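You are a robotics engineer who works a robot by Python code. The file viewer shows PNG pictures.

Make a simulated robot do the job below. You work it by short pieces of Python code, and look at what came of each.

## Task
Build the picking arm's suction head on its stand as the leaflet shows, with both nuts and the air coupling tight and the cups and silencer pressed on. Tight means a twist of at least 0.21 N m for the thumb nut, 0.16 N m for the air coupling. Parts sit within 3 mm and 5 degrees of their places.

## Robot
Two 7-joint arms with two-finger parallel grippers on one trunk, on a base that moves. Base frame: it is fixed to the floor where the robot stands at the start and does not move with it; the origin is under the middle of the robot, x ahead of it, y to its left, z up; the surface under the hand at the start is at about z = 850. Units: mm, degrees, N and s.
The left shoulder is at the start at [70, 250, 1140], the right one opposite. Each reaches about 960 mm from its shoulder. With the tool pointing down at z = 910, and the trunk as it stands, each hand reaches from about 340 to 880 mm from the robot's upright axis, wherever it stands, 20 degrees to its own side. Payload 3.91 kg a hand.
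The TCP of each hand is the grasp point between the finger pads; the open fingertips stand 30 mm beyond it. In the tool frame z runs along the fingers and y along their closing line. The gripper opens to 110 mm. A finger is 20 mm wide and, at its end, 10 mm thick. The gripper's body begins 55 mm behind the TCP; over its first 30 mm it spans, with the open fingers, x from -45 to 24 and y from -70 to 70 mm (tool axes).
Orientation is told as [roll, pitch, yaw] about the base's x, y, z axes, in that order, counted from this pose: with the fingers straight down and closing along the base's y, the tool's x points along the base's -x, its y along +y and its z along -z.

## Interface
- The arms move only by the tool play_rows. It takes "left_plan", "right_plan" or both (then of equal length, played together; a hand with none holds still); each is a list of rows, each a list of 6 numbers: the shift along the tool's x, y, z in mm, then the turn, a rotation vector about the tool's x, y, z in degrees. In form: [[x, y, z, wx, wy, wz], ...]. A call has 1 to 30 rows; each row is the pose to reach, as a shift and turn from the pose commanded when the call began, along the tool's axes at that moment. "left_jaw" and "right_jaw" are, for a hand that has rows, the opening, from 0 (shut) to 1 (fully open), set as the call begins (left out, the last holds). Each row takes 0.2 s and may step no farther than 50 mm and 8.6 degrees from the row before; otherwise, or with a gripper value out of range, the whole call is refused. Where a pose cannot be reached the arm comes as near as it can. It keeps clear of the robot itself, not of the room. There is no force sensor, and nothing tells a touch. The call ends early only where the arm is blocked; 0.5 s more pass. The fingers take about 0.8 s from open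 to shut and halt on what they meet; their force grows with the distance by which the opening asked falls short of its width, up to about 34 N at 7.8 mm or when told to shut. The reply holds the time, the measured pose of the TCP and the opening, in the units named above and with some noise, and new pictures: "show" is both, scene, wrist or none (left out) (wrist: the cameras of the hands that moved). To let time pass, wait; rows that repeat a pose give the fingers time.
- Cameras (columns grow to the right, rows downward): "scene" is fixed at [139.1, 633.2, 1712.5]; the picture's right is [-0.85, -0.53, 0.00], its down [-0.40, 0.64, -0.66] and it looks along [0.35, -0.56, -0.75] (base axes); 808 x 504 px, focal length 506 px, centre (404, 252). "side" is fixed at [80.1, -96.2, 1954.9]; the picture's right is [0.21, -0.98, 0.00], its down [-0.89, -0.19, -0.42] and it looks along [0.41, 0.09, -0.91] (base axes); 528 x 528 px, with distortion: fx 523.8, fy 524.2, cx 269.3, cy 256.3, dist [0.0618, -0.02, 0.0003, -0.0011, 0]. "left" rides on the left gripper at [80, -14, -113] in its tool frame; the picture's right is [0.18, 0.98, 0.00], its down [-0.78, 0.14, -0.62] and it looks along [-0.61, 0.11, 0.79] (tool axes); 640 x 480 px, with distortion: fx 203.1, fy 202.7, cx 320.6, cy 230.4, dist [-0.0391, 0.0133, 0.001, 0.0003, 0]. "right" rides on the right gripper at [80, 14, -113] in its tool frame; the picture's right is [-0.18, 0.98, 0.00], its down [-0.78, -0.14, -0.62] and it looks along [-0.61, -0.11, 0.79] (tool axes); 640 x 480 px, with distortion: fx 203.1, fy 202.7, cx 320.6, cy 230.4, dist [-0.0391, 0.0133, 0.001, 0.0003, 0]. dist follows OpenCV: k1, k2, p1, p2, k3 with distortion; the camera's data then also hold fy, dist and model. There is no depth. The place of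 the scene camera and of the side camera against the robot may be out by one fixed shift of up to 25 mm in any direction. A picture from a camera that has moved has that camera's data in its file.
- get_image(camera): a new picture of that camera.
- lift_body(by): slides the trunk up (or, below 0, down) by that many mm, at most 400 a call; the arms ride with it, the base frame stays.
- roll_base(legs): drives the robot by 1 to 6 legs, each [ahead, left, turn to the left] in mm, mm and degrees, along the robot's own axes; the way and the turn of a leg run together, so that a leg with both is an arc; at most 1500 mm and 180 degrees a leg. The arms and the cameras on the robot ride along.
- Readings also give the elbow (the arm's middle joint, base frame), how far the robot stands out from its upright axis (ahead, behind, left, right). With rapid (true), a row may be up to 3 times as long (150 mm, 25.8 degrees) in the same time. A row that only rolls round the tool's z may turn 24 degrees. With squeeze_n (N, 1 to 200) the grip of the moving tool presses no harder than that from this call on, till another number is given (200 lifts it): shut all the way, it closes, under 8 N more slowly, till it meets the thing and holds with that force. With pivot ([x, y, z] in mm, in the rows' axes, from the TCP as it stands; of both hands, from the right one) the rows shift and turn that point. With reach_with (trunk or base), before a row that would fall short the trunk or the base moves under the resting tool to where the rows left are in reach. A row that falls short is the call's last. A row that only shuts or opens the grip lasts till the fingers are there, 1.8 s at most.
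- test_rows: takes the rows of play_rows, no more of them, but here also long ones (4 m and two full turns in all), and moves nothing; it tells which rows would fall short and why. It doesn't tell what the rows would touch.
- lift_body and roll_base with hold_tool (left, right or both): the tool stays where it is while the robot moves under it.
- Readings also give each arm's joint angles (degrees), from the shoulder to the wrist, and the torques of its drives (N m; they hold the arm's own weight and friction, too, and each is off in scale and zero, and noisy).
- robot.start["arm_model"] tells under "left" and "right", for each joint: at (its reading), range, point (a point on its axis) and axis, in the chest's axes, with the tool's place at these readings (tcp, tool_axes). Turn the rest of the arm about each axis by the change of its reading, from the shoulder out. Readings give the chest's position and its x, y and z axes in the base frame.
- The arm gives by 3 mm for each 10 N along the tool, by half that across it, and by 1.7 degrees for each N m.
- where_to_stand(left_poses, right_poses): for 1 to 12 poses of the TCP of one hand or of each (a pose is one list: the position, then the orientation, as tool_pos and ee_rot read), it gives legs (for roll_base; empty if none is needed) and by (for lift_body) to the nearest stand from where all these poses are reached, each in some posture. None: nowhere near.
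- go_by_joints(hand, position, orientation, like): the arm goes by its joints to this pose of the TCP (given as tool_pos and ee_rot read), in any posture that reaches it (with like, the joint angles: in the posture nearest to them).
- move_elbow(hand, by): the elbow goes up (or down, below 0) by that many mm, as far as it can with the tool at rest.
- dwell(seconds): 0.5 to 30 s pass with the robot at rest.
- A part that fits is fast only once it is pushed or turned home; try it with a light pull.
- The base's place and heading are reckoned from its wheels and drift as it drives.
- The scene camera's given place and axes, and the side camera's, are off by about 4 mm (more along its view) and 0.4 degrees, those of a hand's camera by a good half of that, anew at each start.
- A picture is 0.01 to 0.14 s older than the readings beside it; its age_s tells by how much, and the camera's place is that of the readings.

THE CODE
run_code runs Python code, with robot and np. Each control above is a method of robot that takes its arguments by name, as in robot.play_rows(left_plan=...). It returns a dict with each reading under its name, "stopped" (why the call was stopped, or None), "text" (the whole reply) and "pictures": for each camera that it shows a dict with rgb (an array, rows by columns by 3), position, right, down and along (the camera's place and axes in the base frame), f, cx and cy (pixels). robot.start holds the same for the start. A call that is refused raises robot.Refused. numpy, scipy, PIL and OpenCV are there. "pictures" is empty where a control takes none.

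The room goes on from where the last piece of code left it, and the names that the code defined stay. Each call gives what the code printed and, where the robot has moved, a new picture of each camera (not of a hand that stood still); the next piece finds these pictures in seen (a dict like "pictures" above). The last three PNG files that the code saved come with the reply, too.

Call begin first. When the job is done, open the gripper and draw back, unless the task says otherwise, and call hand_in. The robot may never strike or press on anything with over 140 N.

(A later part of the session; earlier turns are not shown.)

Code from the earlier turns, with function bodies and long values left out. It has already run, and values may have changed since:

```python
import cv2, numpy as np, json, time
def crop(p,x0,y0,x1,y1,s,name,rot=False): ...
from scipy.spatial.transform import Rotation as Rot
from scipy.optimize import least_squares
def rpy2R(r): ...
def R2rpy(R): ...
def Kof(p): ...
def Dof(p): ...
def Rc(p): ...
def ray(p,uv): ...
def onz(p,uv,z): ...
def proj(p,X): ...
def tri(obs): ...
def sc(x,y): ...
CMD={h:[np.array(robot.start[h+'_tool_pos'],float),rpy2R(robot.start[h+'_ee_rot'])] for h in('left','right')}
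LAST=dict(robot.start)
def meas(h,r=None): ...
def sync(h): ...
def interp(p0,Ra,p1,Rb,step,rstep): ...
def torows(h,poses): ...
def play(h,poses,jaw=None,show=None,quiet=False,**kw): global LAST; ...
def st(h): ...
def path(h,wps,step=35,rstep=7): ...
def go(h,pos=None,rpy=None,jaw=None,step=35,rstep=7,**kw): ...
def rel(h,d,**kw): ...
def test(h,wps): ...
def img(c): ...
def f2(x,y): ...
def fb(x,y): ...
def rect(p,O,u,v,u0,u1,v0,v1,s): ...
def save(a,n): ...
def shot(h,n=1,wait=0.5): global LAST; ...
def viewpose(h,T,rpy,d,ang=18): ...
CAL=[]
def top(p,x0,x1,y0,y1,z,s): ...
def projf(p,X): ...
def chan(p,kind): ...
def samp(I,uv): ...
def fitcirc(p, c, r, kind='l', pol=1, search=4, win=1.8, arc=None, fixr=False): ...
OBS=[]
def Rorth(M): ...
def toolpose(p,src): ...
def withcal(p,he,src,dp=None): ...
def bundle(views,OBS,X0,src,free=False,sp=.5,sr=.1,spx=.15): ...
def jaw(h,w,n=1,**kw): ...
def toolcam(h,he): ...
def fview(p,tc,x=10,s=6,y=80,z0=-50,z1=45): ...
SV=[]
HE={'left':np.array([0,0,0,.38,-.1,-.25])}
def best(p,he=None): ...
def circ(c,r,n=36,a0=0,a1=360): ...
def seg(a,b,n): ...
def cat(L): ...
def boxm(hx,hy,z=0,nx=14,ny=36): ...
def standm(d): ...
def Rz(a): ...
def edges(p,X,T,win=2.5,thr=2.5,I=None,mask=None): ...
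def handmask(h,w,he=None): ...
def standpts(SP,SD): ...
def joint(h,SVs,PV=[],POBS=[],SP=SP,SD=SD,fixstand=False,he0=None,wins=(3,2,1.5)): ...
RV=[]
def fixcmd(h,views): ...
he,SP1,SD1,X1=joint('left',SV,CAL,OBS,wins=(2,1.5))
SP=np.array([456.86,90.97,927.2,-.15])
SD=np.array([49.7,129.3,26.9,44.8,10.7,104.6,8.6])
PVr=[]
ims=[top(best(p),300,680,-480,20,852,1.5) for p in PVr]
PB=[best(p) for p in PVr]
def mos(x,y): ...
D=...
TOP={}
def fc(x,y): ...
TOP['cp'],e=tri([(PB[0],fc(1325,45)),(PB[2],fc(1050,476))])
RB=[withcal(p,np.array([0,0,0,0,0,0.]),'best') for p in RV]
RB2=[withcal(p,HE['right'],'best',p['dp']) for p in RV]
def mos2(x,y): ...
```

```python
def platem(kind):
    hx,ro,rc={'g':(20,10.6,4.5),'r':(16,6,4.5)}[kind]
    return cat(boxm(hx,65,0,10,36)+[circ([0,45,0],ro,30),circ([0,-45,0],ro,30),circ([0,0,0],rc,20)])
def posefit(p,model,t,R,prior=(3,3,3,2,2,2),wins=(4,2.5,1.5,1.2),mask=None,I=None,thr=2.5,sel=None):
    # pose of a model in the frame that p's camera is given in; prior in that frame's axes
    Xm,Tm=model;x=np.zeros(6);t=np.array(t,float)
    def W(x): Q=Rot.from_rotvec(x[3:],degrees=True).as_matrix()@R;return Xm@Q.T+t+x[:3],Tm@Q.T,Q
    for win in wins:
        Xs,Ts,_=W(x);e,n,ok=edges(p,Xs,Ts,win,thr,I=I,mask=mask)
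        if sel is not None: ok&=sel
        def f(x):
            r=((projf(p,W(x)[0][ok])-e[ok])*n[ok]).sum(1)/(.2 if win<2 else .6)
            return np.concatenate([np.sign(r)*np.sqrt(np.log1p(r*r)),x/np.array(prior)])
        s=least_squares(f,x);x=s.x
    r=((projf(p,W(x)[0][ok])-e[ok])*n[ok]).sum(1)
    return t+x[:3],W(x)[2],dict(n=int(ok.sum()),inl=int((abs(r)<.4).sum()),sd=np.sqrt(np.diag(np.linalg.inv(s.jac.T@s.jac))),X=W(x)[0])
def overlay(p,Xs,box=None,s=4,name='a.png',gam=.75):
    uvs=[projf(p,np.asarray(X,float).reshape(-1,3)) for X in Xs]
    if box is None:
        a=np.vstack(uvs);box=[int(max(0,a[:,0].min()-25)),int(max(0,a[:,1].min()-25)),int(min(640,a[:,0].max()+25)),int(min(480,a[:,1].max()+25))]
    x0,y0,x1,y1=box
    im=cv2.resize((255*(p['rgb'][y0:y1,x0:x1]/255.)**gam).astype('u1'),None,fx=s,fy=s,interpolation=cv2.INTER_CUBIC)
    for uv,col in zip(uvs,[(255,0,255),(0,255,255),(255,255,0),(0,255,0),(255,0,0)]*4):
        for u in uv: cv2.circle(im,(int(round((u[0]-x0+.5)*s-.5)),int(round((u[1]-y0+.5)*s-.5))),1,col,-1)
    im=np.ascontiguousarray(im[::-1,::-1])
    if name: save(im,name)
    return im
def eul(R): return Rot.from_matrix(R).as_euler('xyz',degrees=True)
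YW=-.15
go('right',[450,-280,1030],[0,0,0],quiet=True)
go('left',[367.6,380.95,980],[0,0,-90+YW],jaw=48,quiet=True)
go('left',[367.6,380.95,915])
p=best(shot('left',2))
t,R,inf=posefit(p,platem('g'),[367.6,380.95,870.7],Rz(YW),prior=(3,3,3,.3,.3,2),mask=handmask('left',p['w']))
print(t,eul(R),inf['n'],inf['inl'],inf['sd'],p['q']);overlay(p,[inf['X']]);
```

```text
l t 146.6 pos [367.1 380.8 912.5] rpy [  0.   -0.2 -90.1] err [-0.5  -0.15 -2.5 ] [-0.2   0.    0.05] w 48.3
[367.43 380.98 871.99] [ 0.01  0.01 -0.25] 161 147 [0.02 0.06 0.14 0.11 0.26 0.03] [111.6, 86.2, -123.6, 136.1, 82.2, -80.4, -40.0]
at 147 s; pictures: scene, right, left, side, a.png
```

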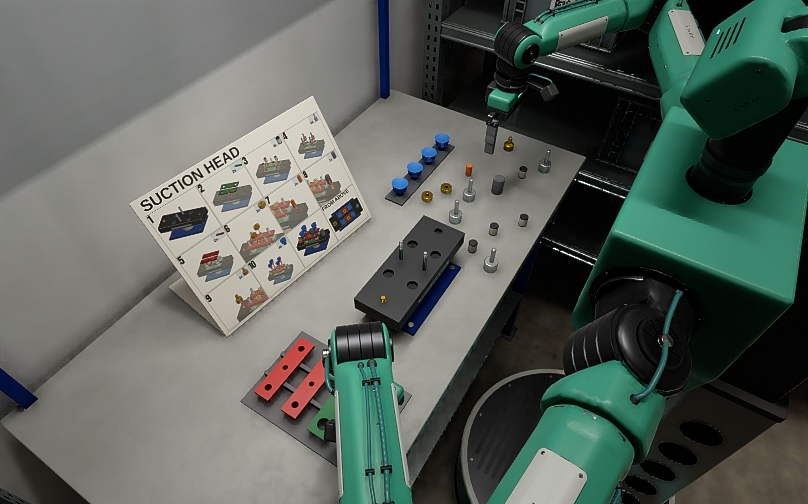

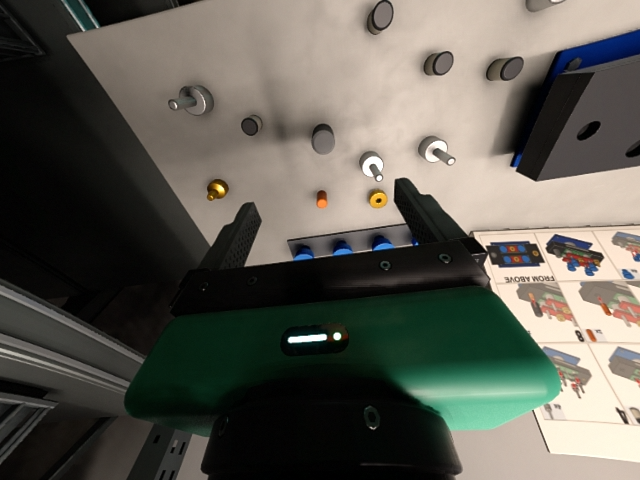

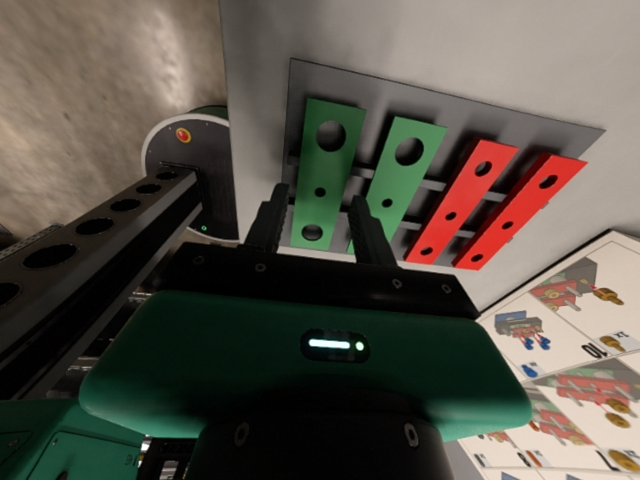

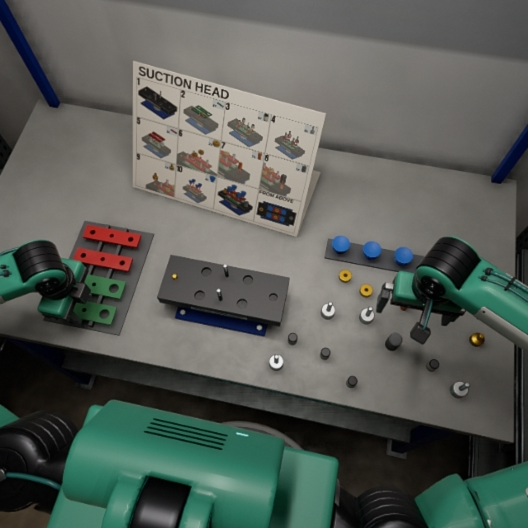

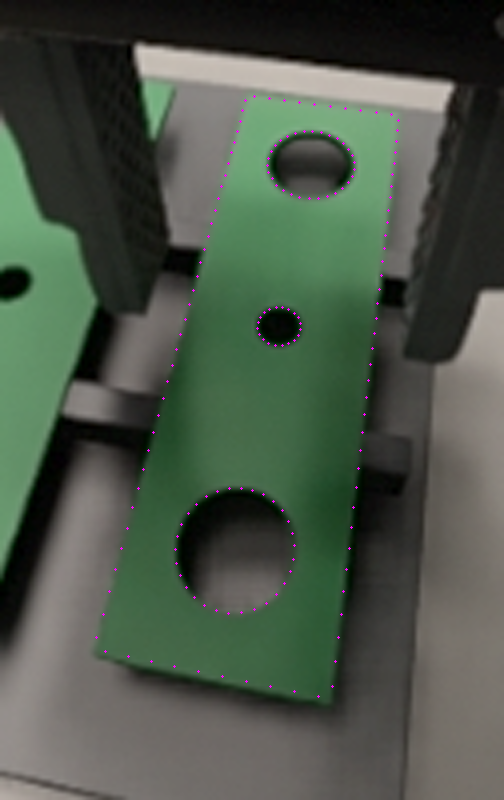

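```python
def loc(p):
    best(p);p['loc']=(p['cmd'][0],p['best'][1]);return withcal(p,HE[p['hand']],'loc')
def intool(p):
    q=toolcam(p['hand'],HE[p['hand']]);q['rgb']=p['rgb'];return q
q=loc(p)
t,R,inf=posefit(q,platem('g'),[367.6,380.95,872],Rz(YW),prior=(3,3,3,.3,.3,2),mask=handmask('left',p['w']));print(t,eul(R))
go('left',t+[0,0,24],[0,0,-90+eul(R)[2]],step=10)
jaw('left',0,n=1,squeeze_n=15);robot.dwell(seconds=0.5)
p0=shot('left',2)
rel('left',[0,0,40],step=15)
p1=shot('left',3)
Rin=rpy2R([0,0,-90]).T
for pp in(p0,p1):
    ti,Ri,inf=posefit(intool(pp),platem('g'),[0,0,24],Rin,prior=(3,1,3,3,3,1),mask=handmask('left',pp['w']))
    print(ti,eul(Ri@Rin.T),inf['n'],inf['inl'],inf['sd'],pp['w'])
overlay(intool(p1),[inf['X']]);
```

```text
[367.89 380.78 872.34] [ 0.01  0.02 -0.25]
l t 147.9 pos [366.2 381.5 895.4] rpy [  0.2   0.  -90.2] err [-1.69  0.72 -0.94] [-0.   -0.2   0.05] w 48.3
l t 148.7 pos [366.  380.7 895.3] rpy [ -0.2  -0.1 -90.1] err [-1.89 -0.08 -1.04] [-0.1   0.2   0.15] w 39.6
l t 150.7 pos [368.1 381.1 936. ] rpy [ -0.2  -0.1 -90.1] err [ 0.21  0.32 -0.34] [-0.1   0.2   0.15] w 39.5
[-0.4  -0.   24.14] [0.   0.16 0.16] 129 123 [0.08 0.03 0.14 0.5  0.11 0.03] 39.5
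[ 0.02  0.21 24.45] [ 2.63  1.87 -0.14] 142 89 [0.07 0.04 0.18 0.53 0.14 0.05] 39.5
at 151 s; pictures: scene, left, side, a.png
```

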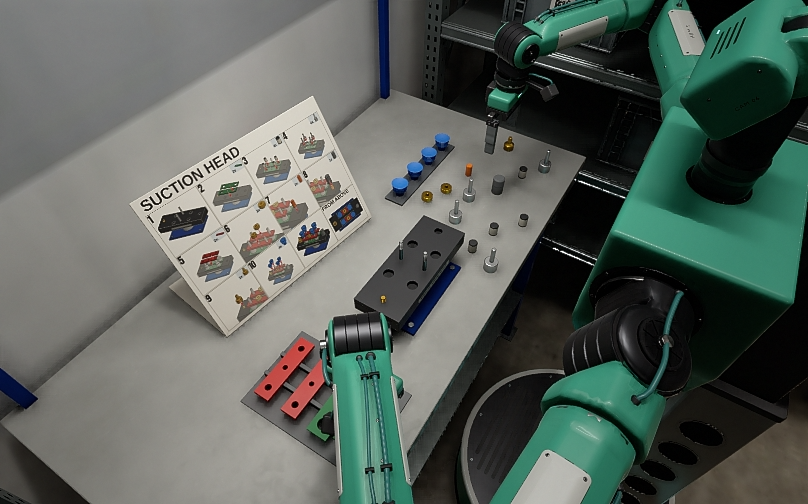

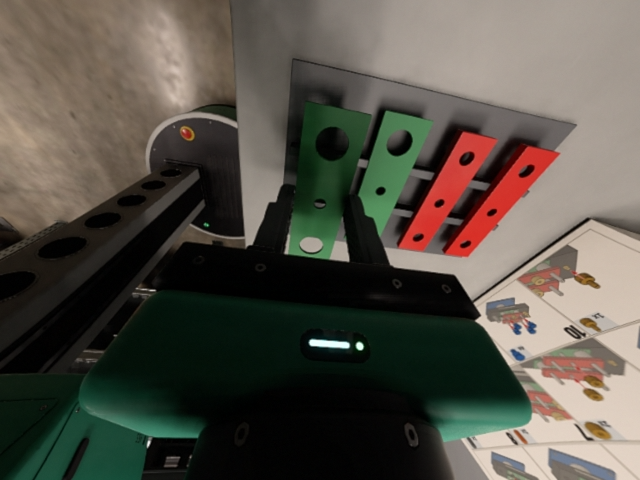

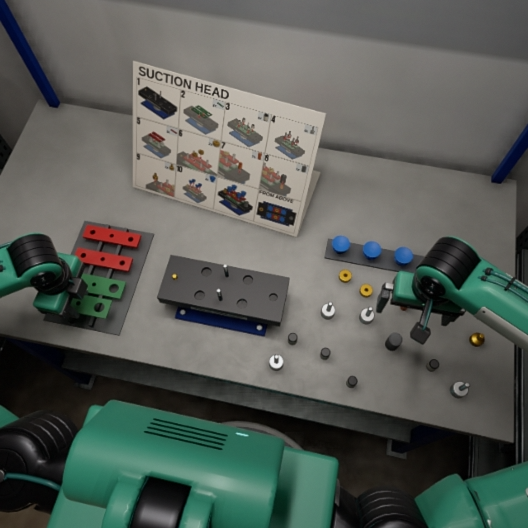

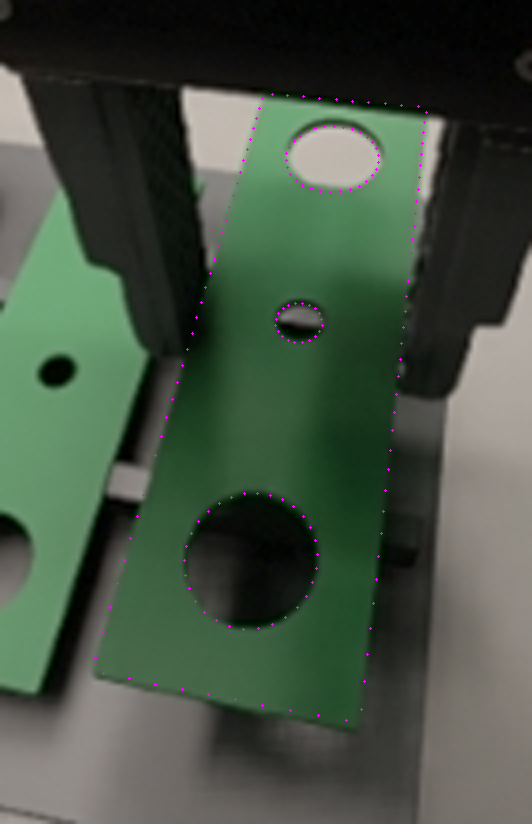

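```python
ti,Ri,inf=posefit(intool(p0),platem('g'),[0,0,24],Rin,prior=(3,1,3,3,3,1),mask=handmask('left',p0['w']))
def stud(s): return SP[:3]+Rz(SP[3])@np.array([s*26.9,0,0])
def colmask(p):
    a=p['rgb'].astype(float);mx=a.max(-1);mn=a.min(-1)
    m=((mx-mn)/(mx+10)>.3)
    return cv2.dilate(m.astype('u1'),np.ones((5,5),'u1'))>0
def polymask(p,Xs,grow=2):
    m=np.zeros((480,640),'u1')
    for X in Xs: cv2.fillConvexPoly(m,cv2.convexHull(projf(p,X).round().astype('i4')),1)
    return cv2.dilate(m,np.ones((2*grow+1,)*2,'u1'))>0
def standfit(p,extra=None,wins=(4,2.5,1.5,1.2),prior=(2,2,2,.08,.08,.3)):
    q=loc(p);m=handmask(p['hand'],p['w'])|colmask(p)
    if extra is not None: m|=extra
    t,R,inf=posefit(q,standm(SD),SP[:3],Rz(SP[3]),prior=prior,mask=m,wins=wins)
    print('  stand d',t-SP[:3],eul(R),inf['n'],inf['inl'],inf['sd'][:3]);return q,t,R,inf
go('left',[370,380,1030],None,quiet=True)
go('left',stud(-1)+[0,0,1020-SP[2]],[0,0,-90+YW],quiet=True)
go('left',stud(-1)+[0,0,1008-SP[2]],step=10)
p=shot('left',3);print(p['q'])
t2,R2,inf2=posefit(intool(p),platem('g'),ti,Ri,prior=(1,.5,1,1,1,.5),wins=(1.2,1),mask=handmask('left',p['w']));print(t2,eul(R2@Rin.T),inf2['n'],inf2['inl'])
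q,t,R,inf=standfit(p,polymask(intool(p),[inf2['X']]))
tp,Rp=p['loc'];g=tp+Rp@t2;sd_=t+R@np.array([-26.9,0,49]);print('gasket',g,eul(Rp@R2),'stud',sd_,'diff',sd_-g)
overlay(q,[inf['X'],inf2['X']@Rp.T+tp,circ(sd_,4,20)[0]],s=5);
```

```text
l t 156.0 pos [ 429.7   90.4 1008.3] rpy [ -0.2   0.  -90.1] err [-0.26 -0.64  0.3 ] [0.   0.2  0.05] w 39.5
[110.3, 33.3, -105.3, 125.1, 101.7, -77.1, -1.9]
[-0.25 -0.03 24.02] [0.18 0.22 0.17] 130 118
  stand d [-0.59  0.57  1.4 ] [-0.02 -0.04 -0.36] 61 58 [0.1  0.06 0.2 ]
gasket [429.87  90.76 983.98] [ 0.16  0.3  -0.28] stud [429.33  91.73 977.58] diff [-0.54  0.96 -6.4 ]
at 157 s; pictures: scene, left, side, a.png
```

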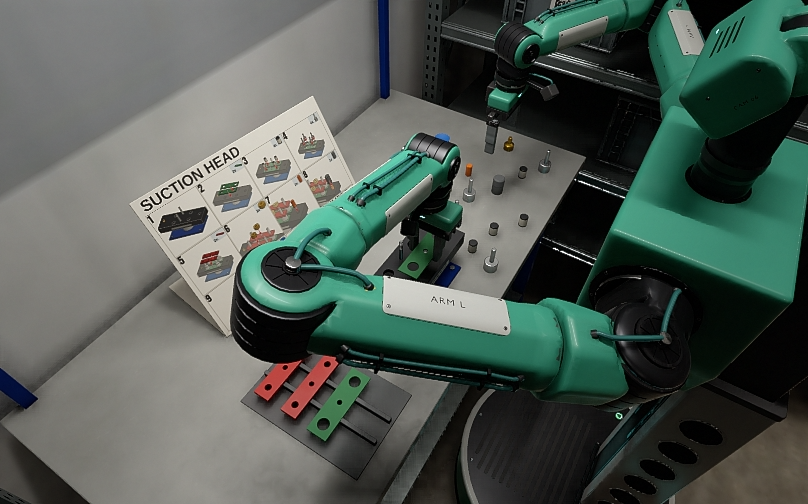

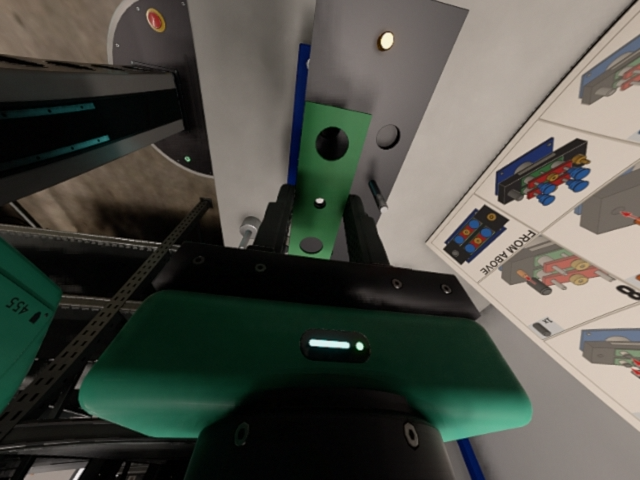

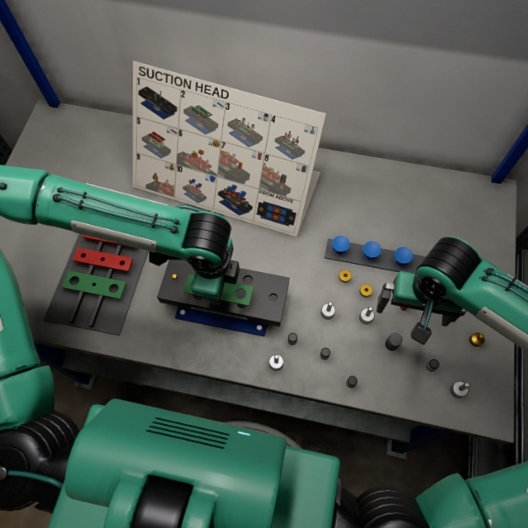

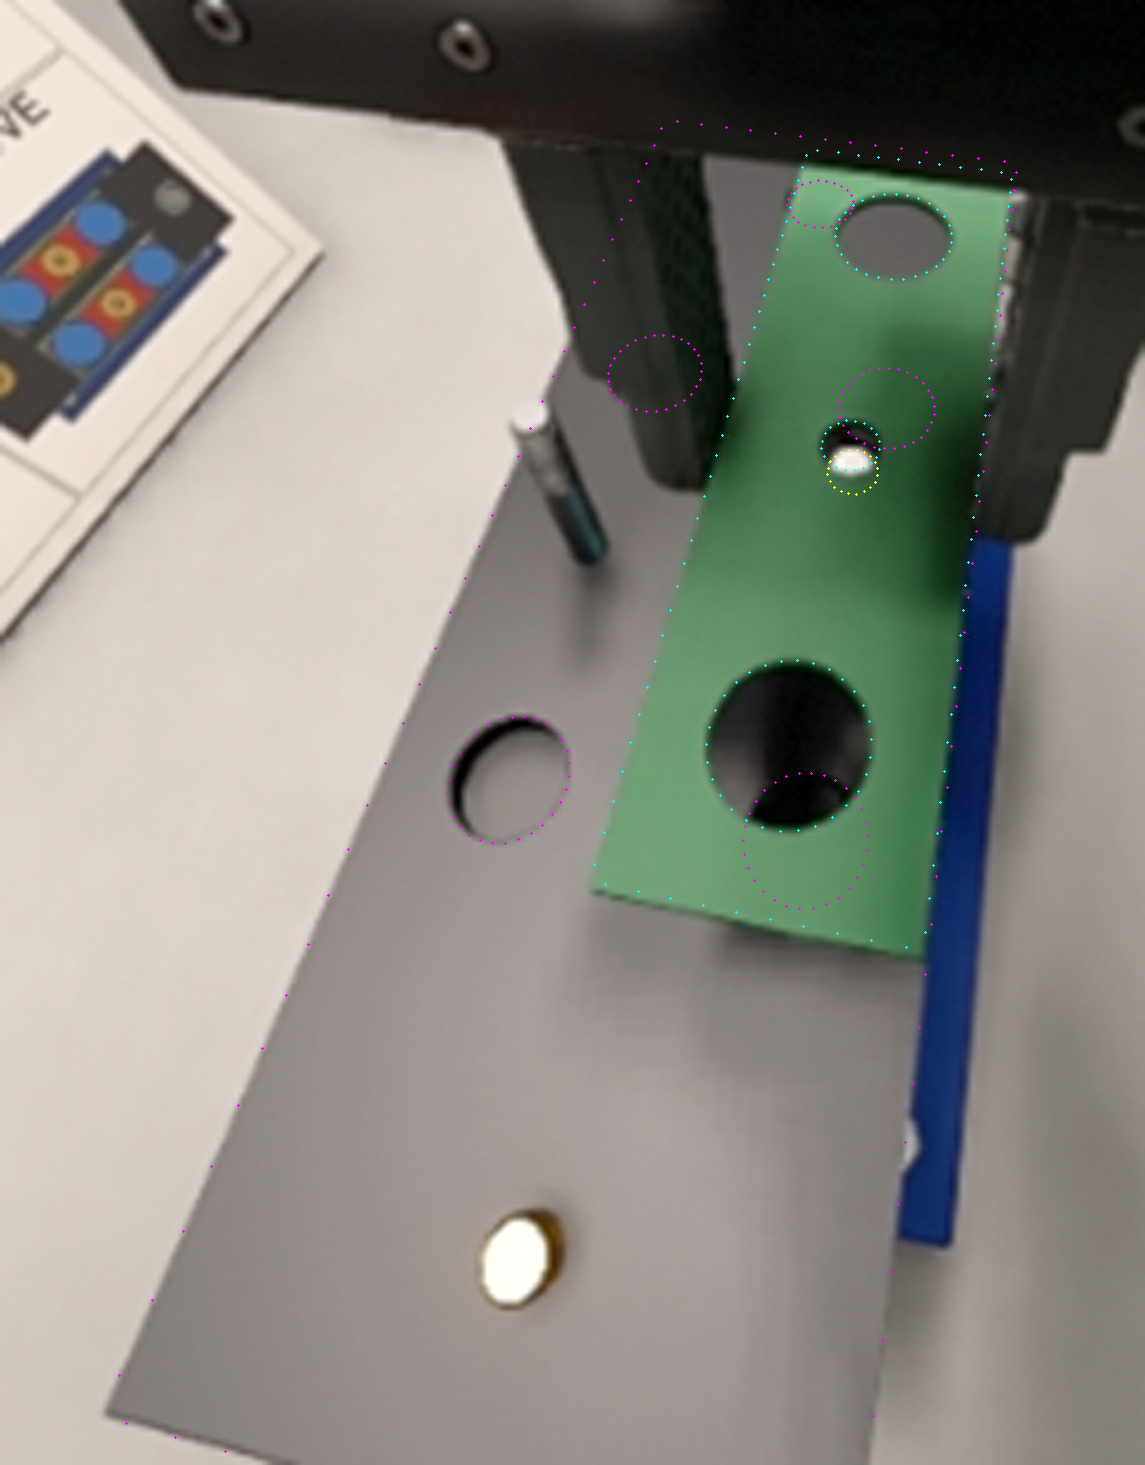

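```python
rel('left',[-.5,.8,-1.5],quiet=True)
def platecheck(kind,s,ti,Ri,n=2,name='a.png',extra=None):
    p=shot('left',n)
    t2,R2,inf2=posefit(intool(p),platem(kind),ti,Ri,prior=(1,.5,1,1,1,.5),wins=(1.5,1),mask=handmask('left',p['w']))
    print('  inhand',t2,eul(R2@Rin.T),inf2['n'],inf2['inl'])
    m=polymask(intool(p),[inf2['X']])
    if extra is not None: m|=polymask(loc(p),extra)
    q,t,R,inf=standfit(p,m)
    tp,Rp=p['loc'];g=tp+Rp@t2;sd_=t+R@np.array([s*26.9,0,49]);print('  plate',g,eul(Rp@R2),'diff to stud top',sd_-g);st('left')
    im=overlay(q,[inf['X'],inf2['X']@Rp.T+tp,circ(sd_,4,20)[0]],box=[250,80,420,270],s=5,name=name)
    return sd_-g,im,p
d,im1,_=platecheck('g',-1,ti,Ri)
rel('left',[d[0]*.7,d[1]*.7,0],quiet=True)
rel('left',[0,0,-9],step=1.5,quiet=True)
d,im2,_=platecheck('g',-1,ti,Ri)
save(np.hstack([im1,im2]),'a.png')
```

```text
inhand [-0.27 -0.02 24.02] [0.29 0.26 0.15] 128 114
  stand d [-1.07  0.35  1.67] [-0.02 -0.04 -0.38] 59 51 [0.12 0.06 0.21]
  plate [429.39  91.55 982.48] [ 0.22  0.41 -0.27] diff to stud top [-0.54 -0.04 -4.63]
l t 157.5 pos [ 430.9   90.5 1007.1] rpy [ -0.2   0.  -90.1] err [ 1.44 -1.34  0.6 ] [0.   0.2  0.05] w 39.5
  inhand [-0.38 -0.   24.36] [-0.01  0.05  0.1 ] 127 106
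  stand d [-1.32  0.75  3.03] [-0.01 -0.04 -0.32] 57 54 [0.13 0.08 0.27]
  plate [429.04  91.4  973.14] [-0.04  0.09 -0.22] diff to stud top [-0.43  0.48  6.07]
l t 160.3 pos [429.   91.8 997.4] rpy [ -0.2  -0.1 -90.1] err [-0.08 -0.02 -0.1 ] [-0.1   0.2   0.05] w 39.5
at 160 s; pictures: scene, left, side, a.png
```

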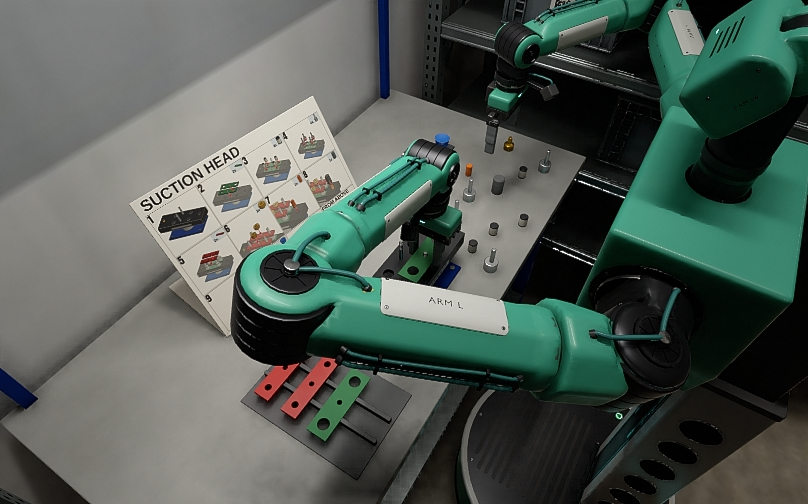

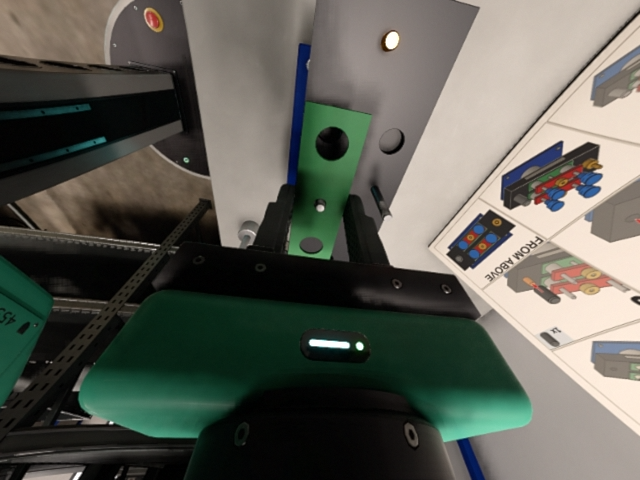

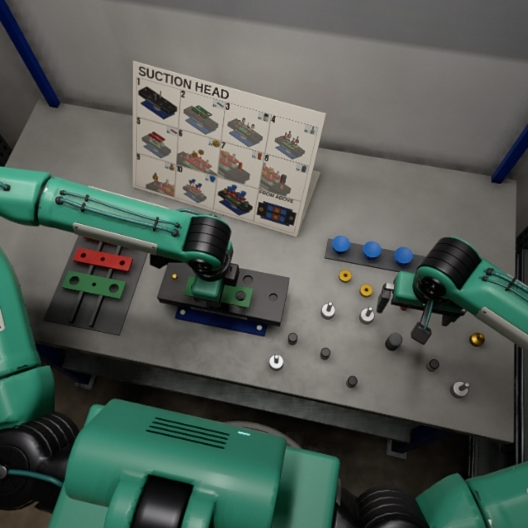

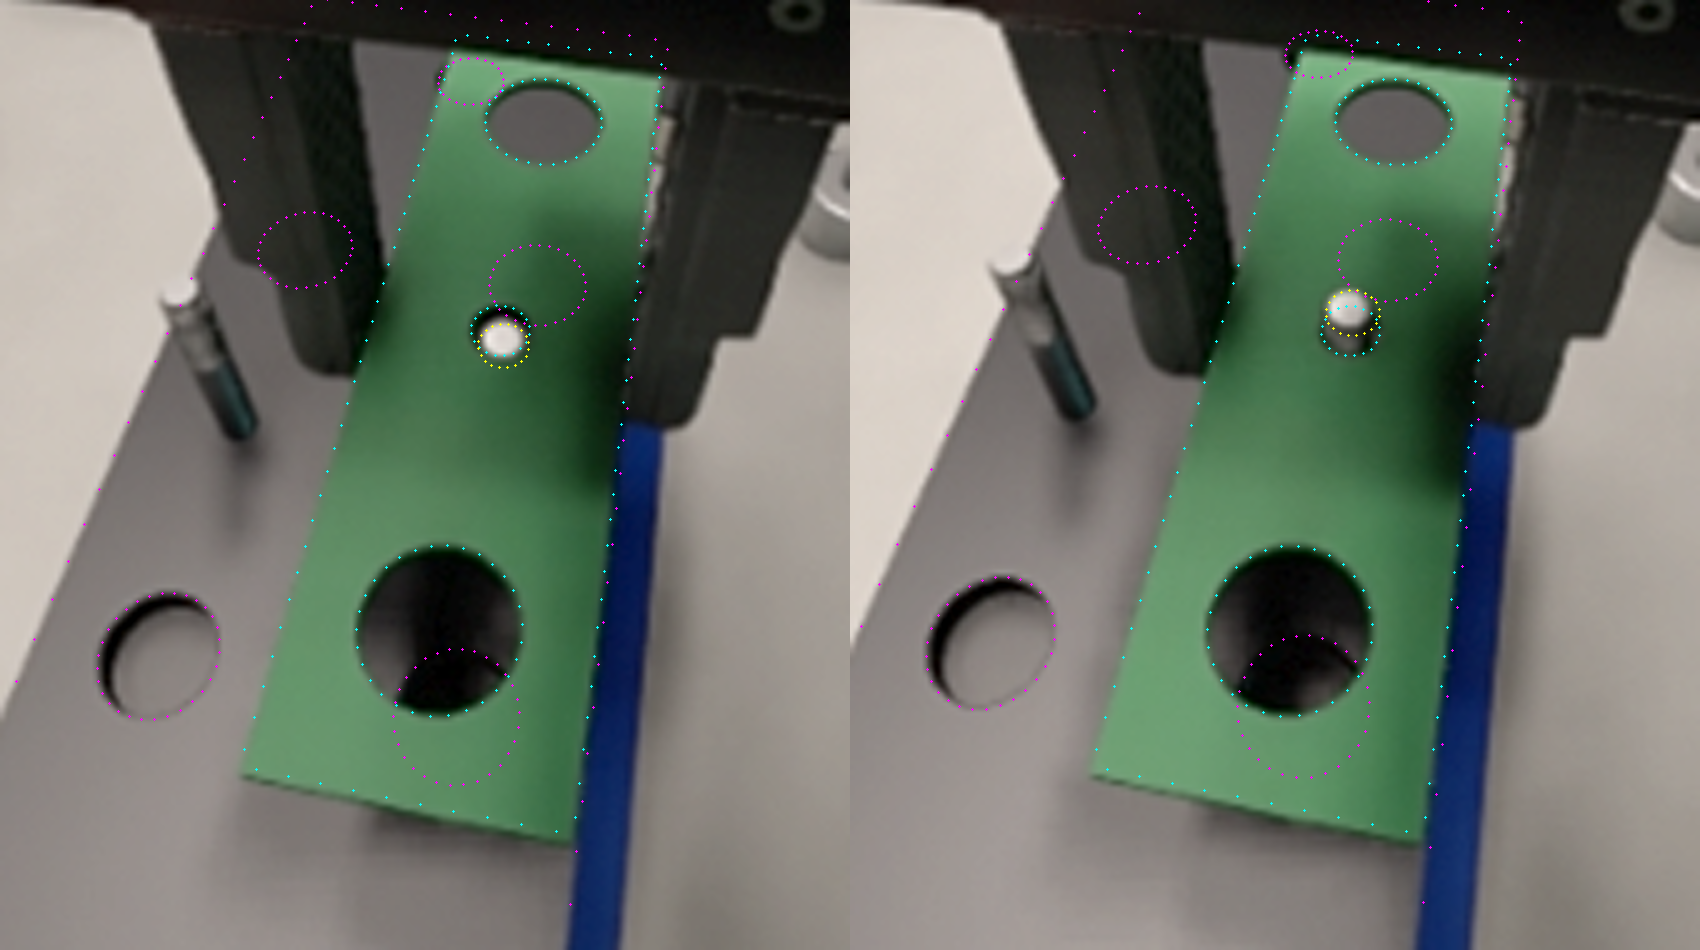

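```python
go('left',[CMD['left'][0][0],CMD['left'][0][1],959.5],step=4)
d,im1,_=platecheck('g',-1,ti,Ri)
print(LAST['left_joint torques'])
jaw('left',46);p=shot('left',2)
im2=overlay(loc(p),[],box=[250,80,420,270],s=5,name=None)
save(np.hstack([im1,im2]),'a.png')
rel('left',[0,0,60],step=15)
p=shot('left',2);q,t,R,inf=standfit(p)
tg,Rg,inf2=posefit(q,platem('g'),t+[-26.9,0,2.3],R,prior=(2,2,.5,.1,.1,2),mask=handmask('left',p['w']));print(R.T@(tg-t),eul(R.T@Rg))
overlay(q,[inf['X'],inf2['X']],name='b.png');
```

```text
l t 162.6 pos [429.8  91.6 959.3] rpy [ -0.2  -0.1 -90.1] err [ 0.72 -0.22 -0.2 ] [-0.1   0.2   0.05] w 39.5
  inhand [-0.22  0.01 24.07] [0.48 0.32 0.1 ] 121 110
  stand d [-0.93  0.23  1.81] [-0.02 -0.05 -0.3 ] 55 47 [0.12 0.07 0.19]
  plate [429.05  91.57 935.43] [ 0.26  0.59 -0.2 ] diff to stud top [-0.07 -0.21 42.55]
l t 163.1 pos [429.7  91.5 959.5] rpy [ -0.2  -0.1 -90.1] err [ 0.62 -0.32  0.  ] [-0.1   0.2   0.05] w 39.5
[23.64, -1.71, 8.19, -0.02, -0.28, 0.07, 0.16]
l t 163.7 pos [429.4  91.1 958.8] rpy [ -0.2   0.  -90.1] err [ 0.32 -0.72 -0.7 ] [0.   0.2  0.05] w 45.8
l t 165.4 pos [ 428.9   91.2 1019.5] rpy [ -0.2   0.  -90.1] err [-0.18 -0.62  0.  ] [0.   0.2  0.05] w 45.8
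  stand d [-0.36  0.68  1.73] [ 0.1  -0.05 -0.21] 107 87 [0.05 0.05 0.1 ]
[-27.53   0.43   3.23] [-0.06  0.02 -0.1 ]
at 166 s; pictures: scene, left, side, a.png, b.png
```

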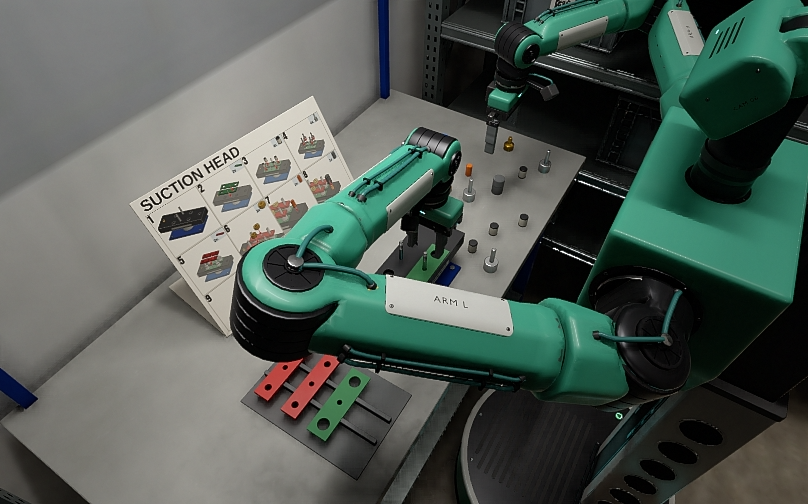

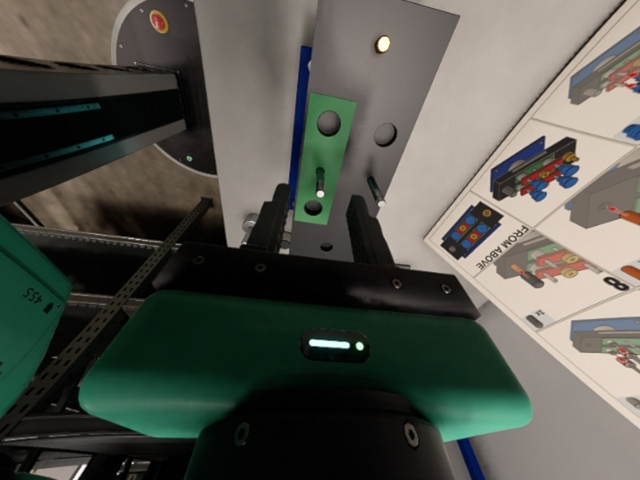

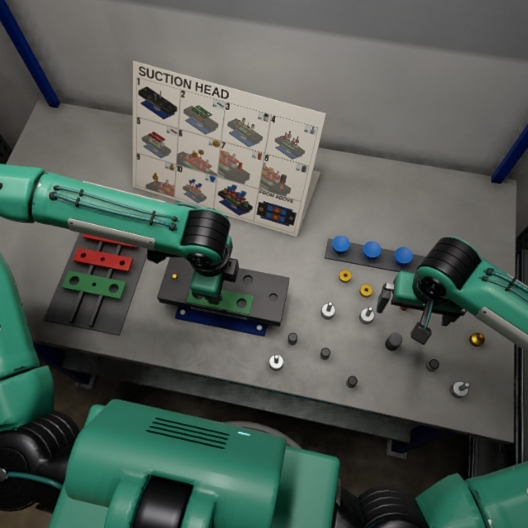

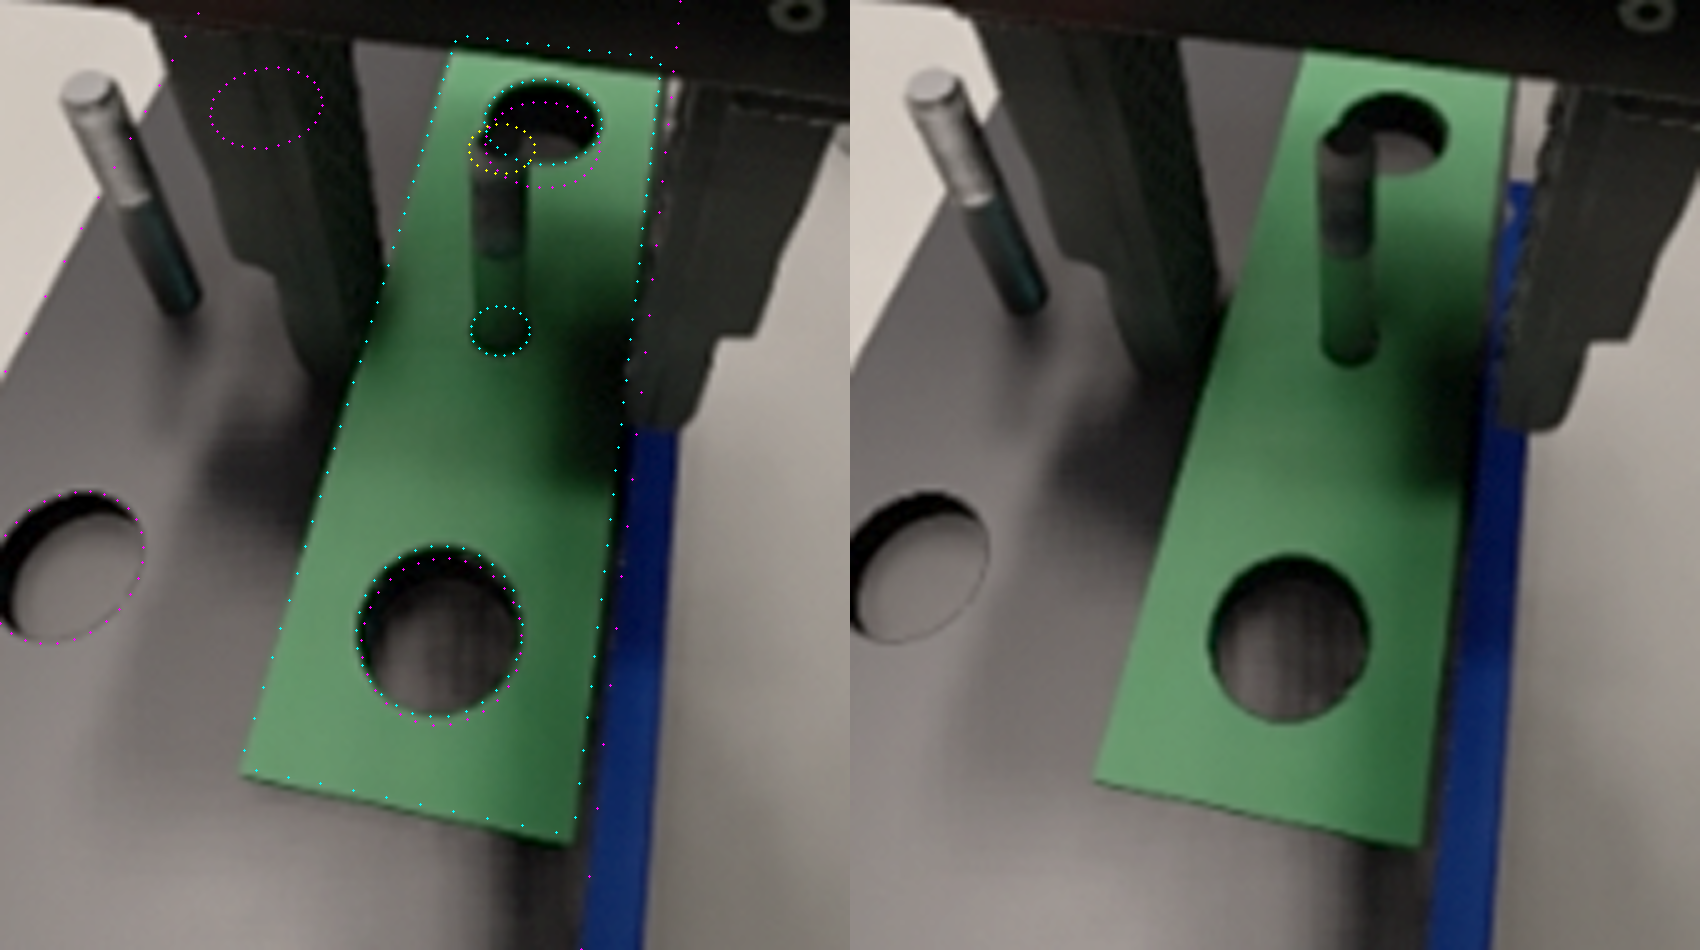

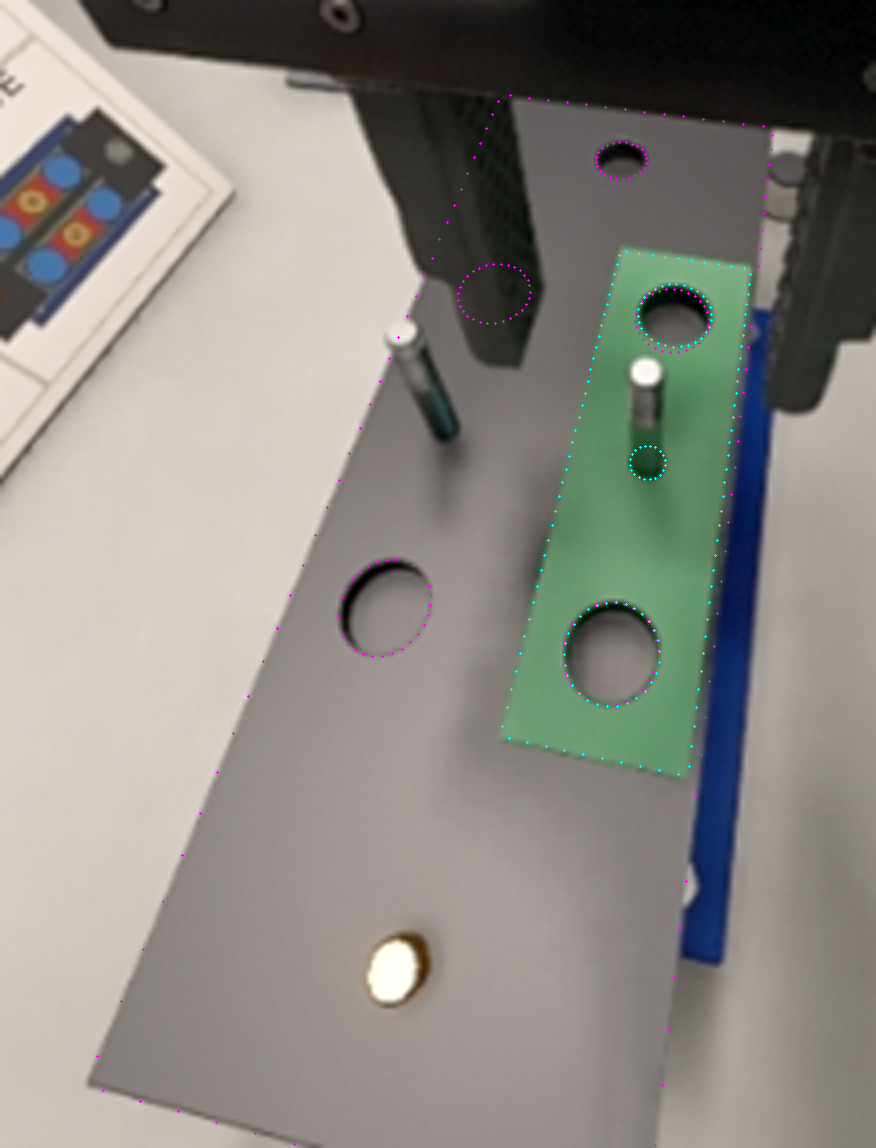

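```python
def pickplate(kind,c,op,zoff,sq=15):
    c=np.array(c,float)
    go('left',[CMD['left'][0][0],CMD['left'][0][1],max(1030,CMD['left'][0][2])],None,quiet=True)
    go('left',[c[0],c[1],1030],[0,0,-90+YW],jaw=op,quiet=True)
    go('left',c+[0,0,45],quiet=True)
    p=shot('left',2);q=loc(p)
    t,R,inf=posefit(q,platem(kind),c,Rz(YW),prior=(3,3,3,.3,.3,2),mask=handmask('left',p['w']));print('plate',t,eul(R),inf['n'],inf['inl'])
    assert np.linalg.norm(t-c)<4
    go('left',t+[0,0,zoff],[0,0,-90+eul(R)[2]],step=8)
    jaw('left',0,n=1,squeeze_n=sq);robot.dwell(seconds=0.5)
    p0=shot('left',2)
    ti,Ri,inf=posefit(intool(p0),platem(kind),[0,0,zoff],Rin,prior=(3,1,3,1,1,1),wins=(2.5,1.5,1),mask=handmask('left',p0['w']))
    print('inhand',ti,eul(Ri@Rin.T),inf['n'],inf['inl'],p0['w'])
    overlay(intool(p0),[inf['X']],name='c.png')
    rel('left',[0,0,30],step=10,quiet=True)
    go('left',[c[0],c[1],1040],None,quiet=True)
    return ti,Ri
ti,Ri=pickplate('g',[427.3,380.7,871.5],48,24)
go('left',stud(1)+[-.6,.5,1040-SP[2]],[0,0,-90+YW],quiet=True)
go('left',stud(1)+[-.6,.5,1007-SP[2]],step=10)
d,im1,_=platecheck('g',1,ti,Ri)
```

```text
plate [427.03 380.78 871.6 ] [-0.08  0.16 -0.28] 168 149
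l t 172.3 pos [426.6 380.9 894.1] rpy [ -0.3   0.  -90.1] err [-0.43  0.12 -1.5 ] [0.   0.3  0.18] w 47.9
l t 173.1 pos [426.2 380.8 894.4] rpy [  0.   0. -90.] err [-0.83  0.02 -1.2 ] [-0.   -0.    0.28] w 39.8
inhand [-0.55 -0.   23.62] [-0.01 -0.06  0.19] 128 128 39.8
l t 180.8 pos [ 483.9   91.1 1005.3] rpy [  0.    0.1 -90.1] err [ 0.74 -0.3  -1.7 ] [ 0.1  -0.    0.05] w 39.8
  inhand [-0.46 -0.03 23.61] [0.88 0.   0.2 ] 129 115
  stand d [ 0.05 -0.    1.83] [-0.01  0.   -0.29] 28 23 [0.09 2.   0.24]
  plate [483.13  90.96 983.39] [ 0.06  0.88 -0.28] diff to stud top [ 0.68 -0.12 -5.36]
l t 181.3 pos [ 483.9   91.3 1005.5] rpy [  0.    0.1 -90. ] err [ 0.74 -0.1  -1.5 ] [ 0.1  -0.    0.15] w 39.8
at 181 s; pictures: scene, left, side, c.png, a.png
```

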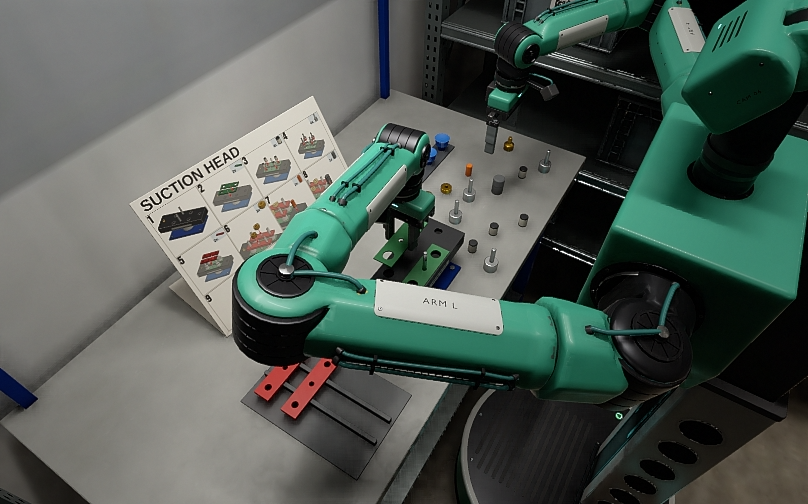

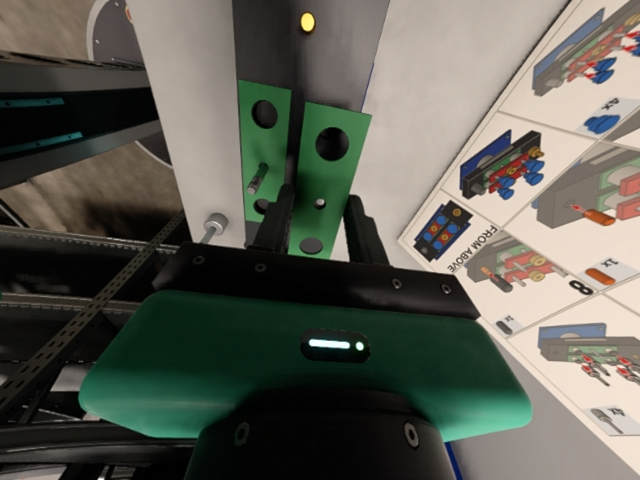

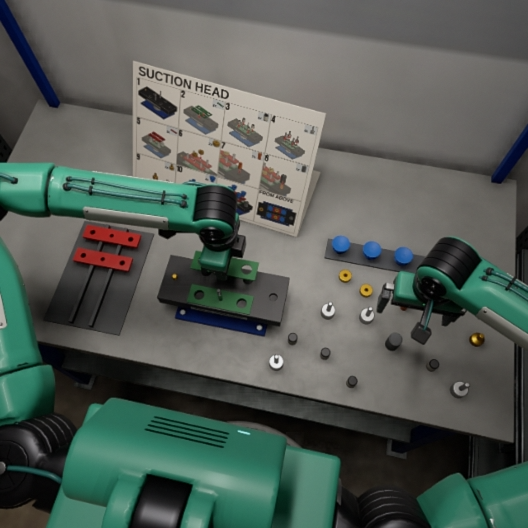

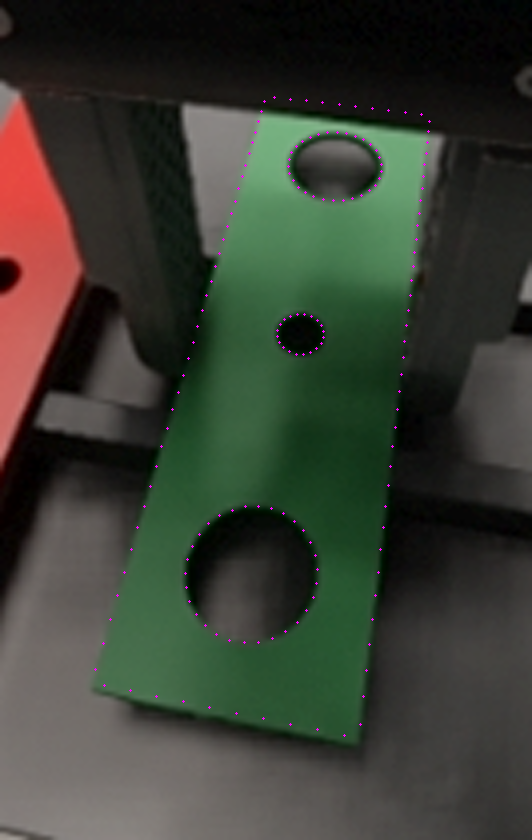

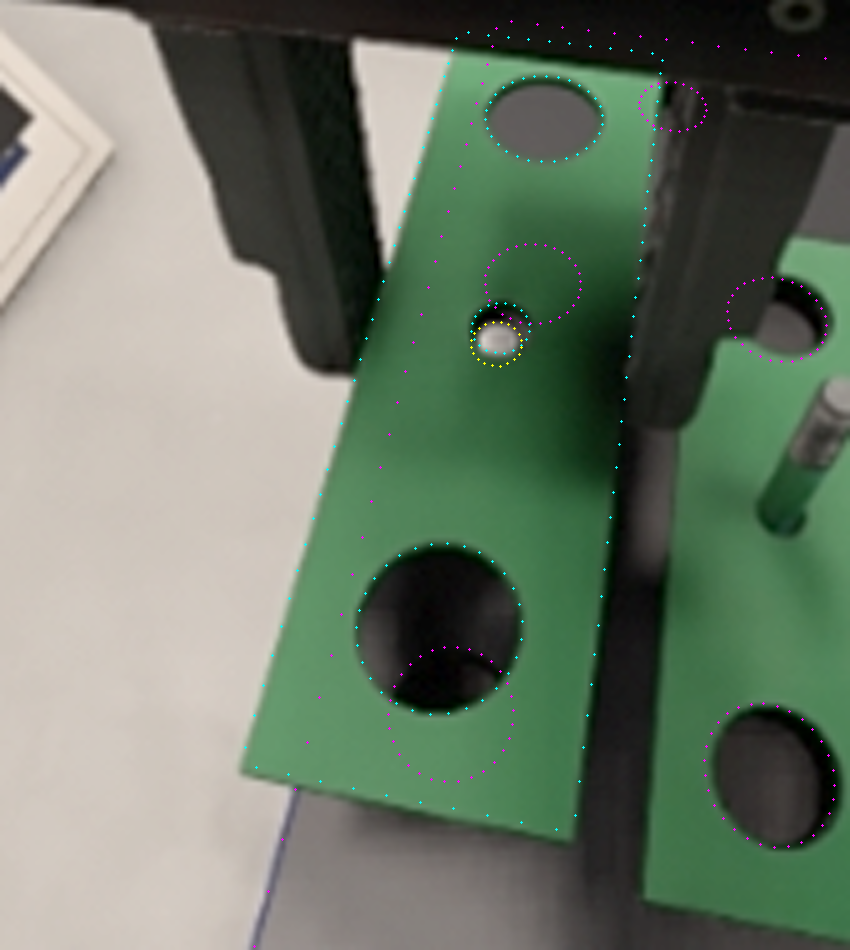

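```python
rel('left',[.5,.2,0],quiet=True)
rel('left',[0,0,-10],step=1.5,quiet=True)
d,im2,p=platecheck('g',1,ti,Ri)
t2,R2,_=posefit(intool(p),platem('g'),ti,Ri,prior=(1,.5,1,1,1,.5),wins=(1.5,1),mask=handmask('left',p['w']))
assert np.linalg.norm(t2-ti)<.7 and p['meas'][0][2]-p['cmd'][0][2]<1.5
go('left',[CMD['left'][0][0],CMD['left'][0][1],959.8],step=4)
d,im1,_=platecheck('g',1,ti,Ri)
save(np.hstack([im2,im1]),'a.png')
```

```text
inhand [-0.5  -0.01 23.67] [ 0.95 -0.01  0.18] 128 110
  stand d [ 0.1  -0.    1.61] [-0.02  0.   -0.24] 26 25 [0.08 2.   0.2 ]
  plate [483.66  91.15 973.33] [ 0.1   0.95 -0.21] diff to stud top [ 0.2  -0.28  4.48]
l t 183.6 pos [483.9  90.8 997.4] rpy [  0.    0.1 -90. ] err [ 0.24 -0.8   0.4 ] [ 0.1  -0.    0.15] w 39.8
l t 185.9 pos [484.   90.5 960.8] rpy [ -0.1   0.1 -90.1] err [ 0.34 -1.1   1.  ] [0.1  0.1  0.05] w 39.8
  inhand [-0.04  0.04 22.66] [-1.11  0.62  0.13] 127 107
  stand d [-0.49  0.    1.17] [-0.02  0.   -0.36] 16 15 [0.11 2.   0.17]
  plate [483.68  91.57 937.14] [ 0.65 -1.07 -0.22] diff to stud top [-0.42 -0.75 40.23]
l t 186.4 pos [484.   90.5 961.1] rpy [  0.    0.1 -90.1] err [ 0.34 -1.1   1.3 ] [ 0.1  -0.    0.05] w 39.8
at 186 s; pictures: scene, left, side, a.png
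```

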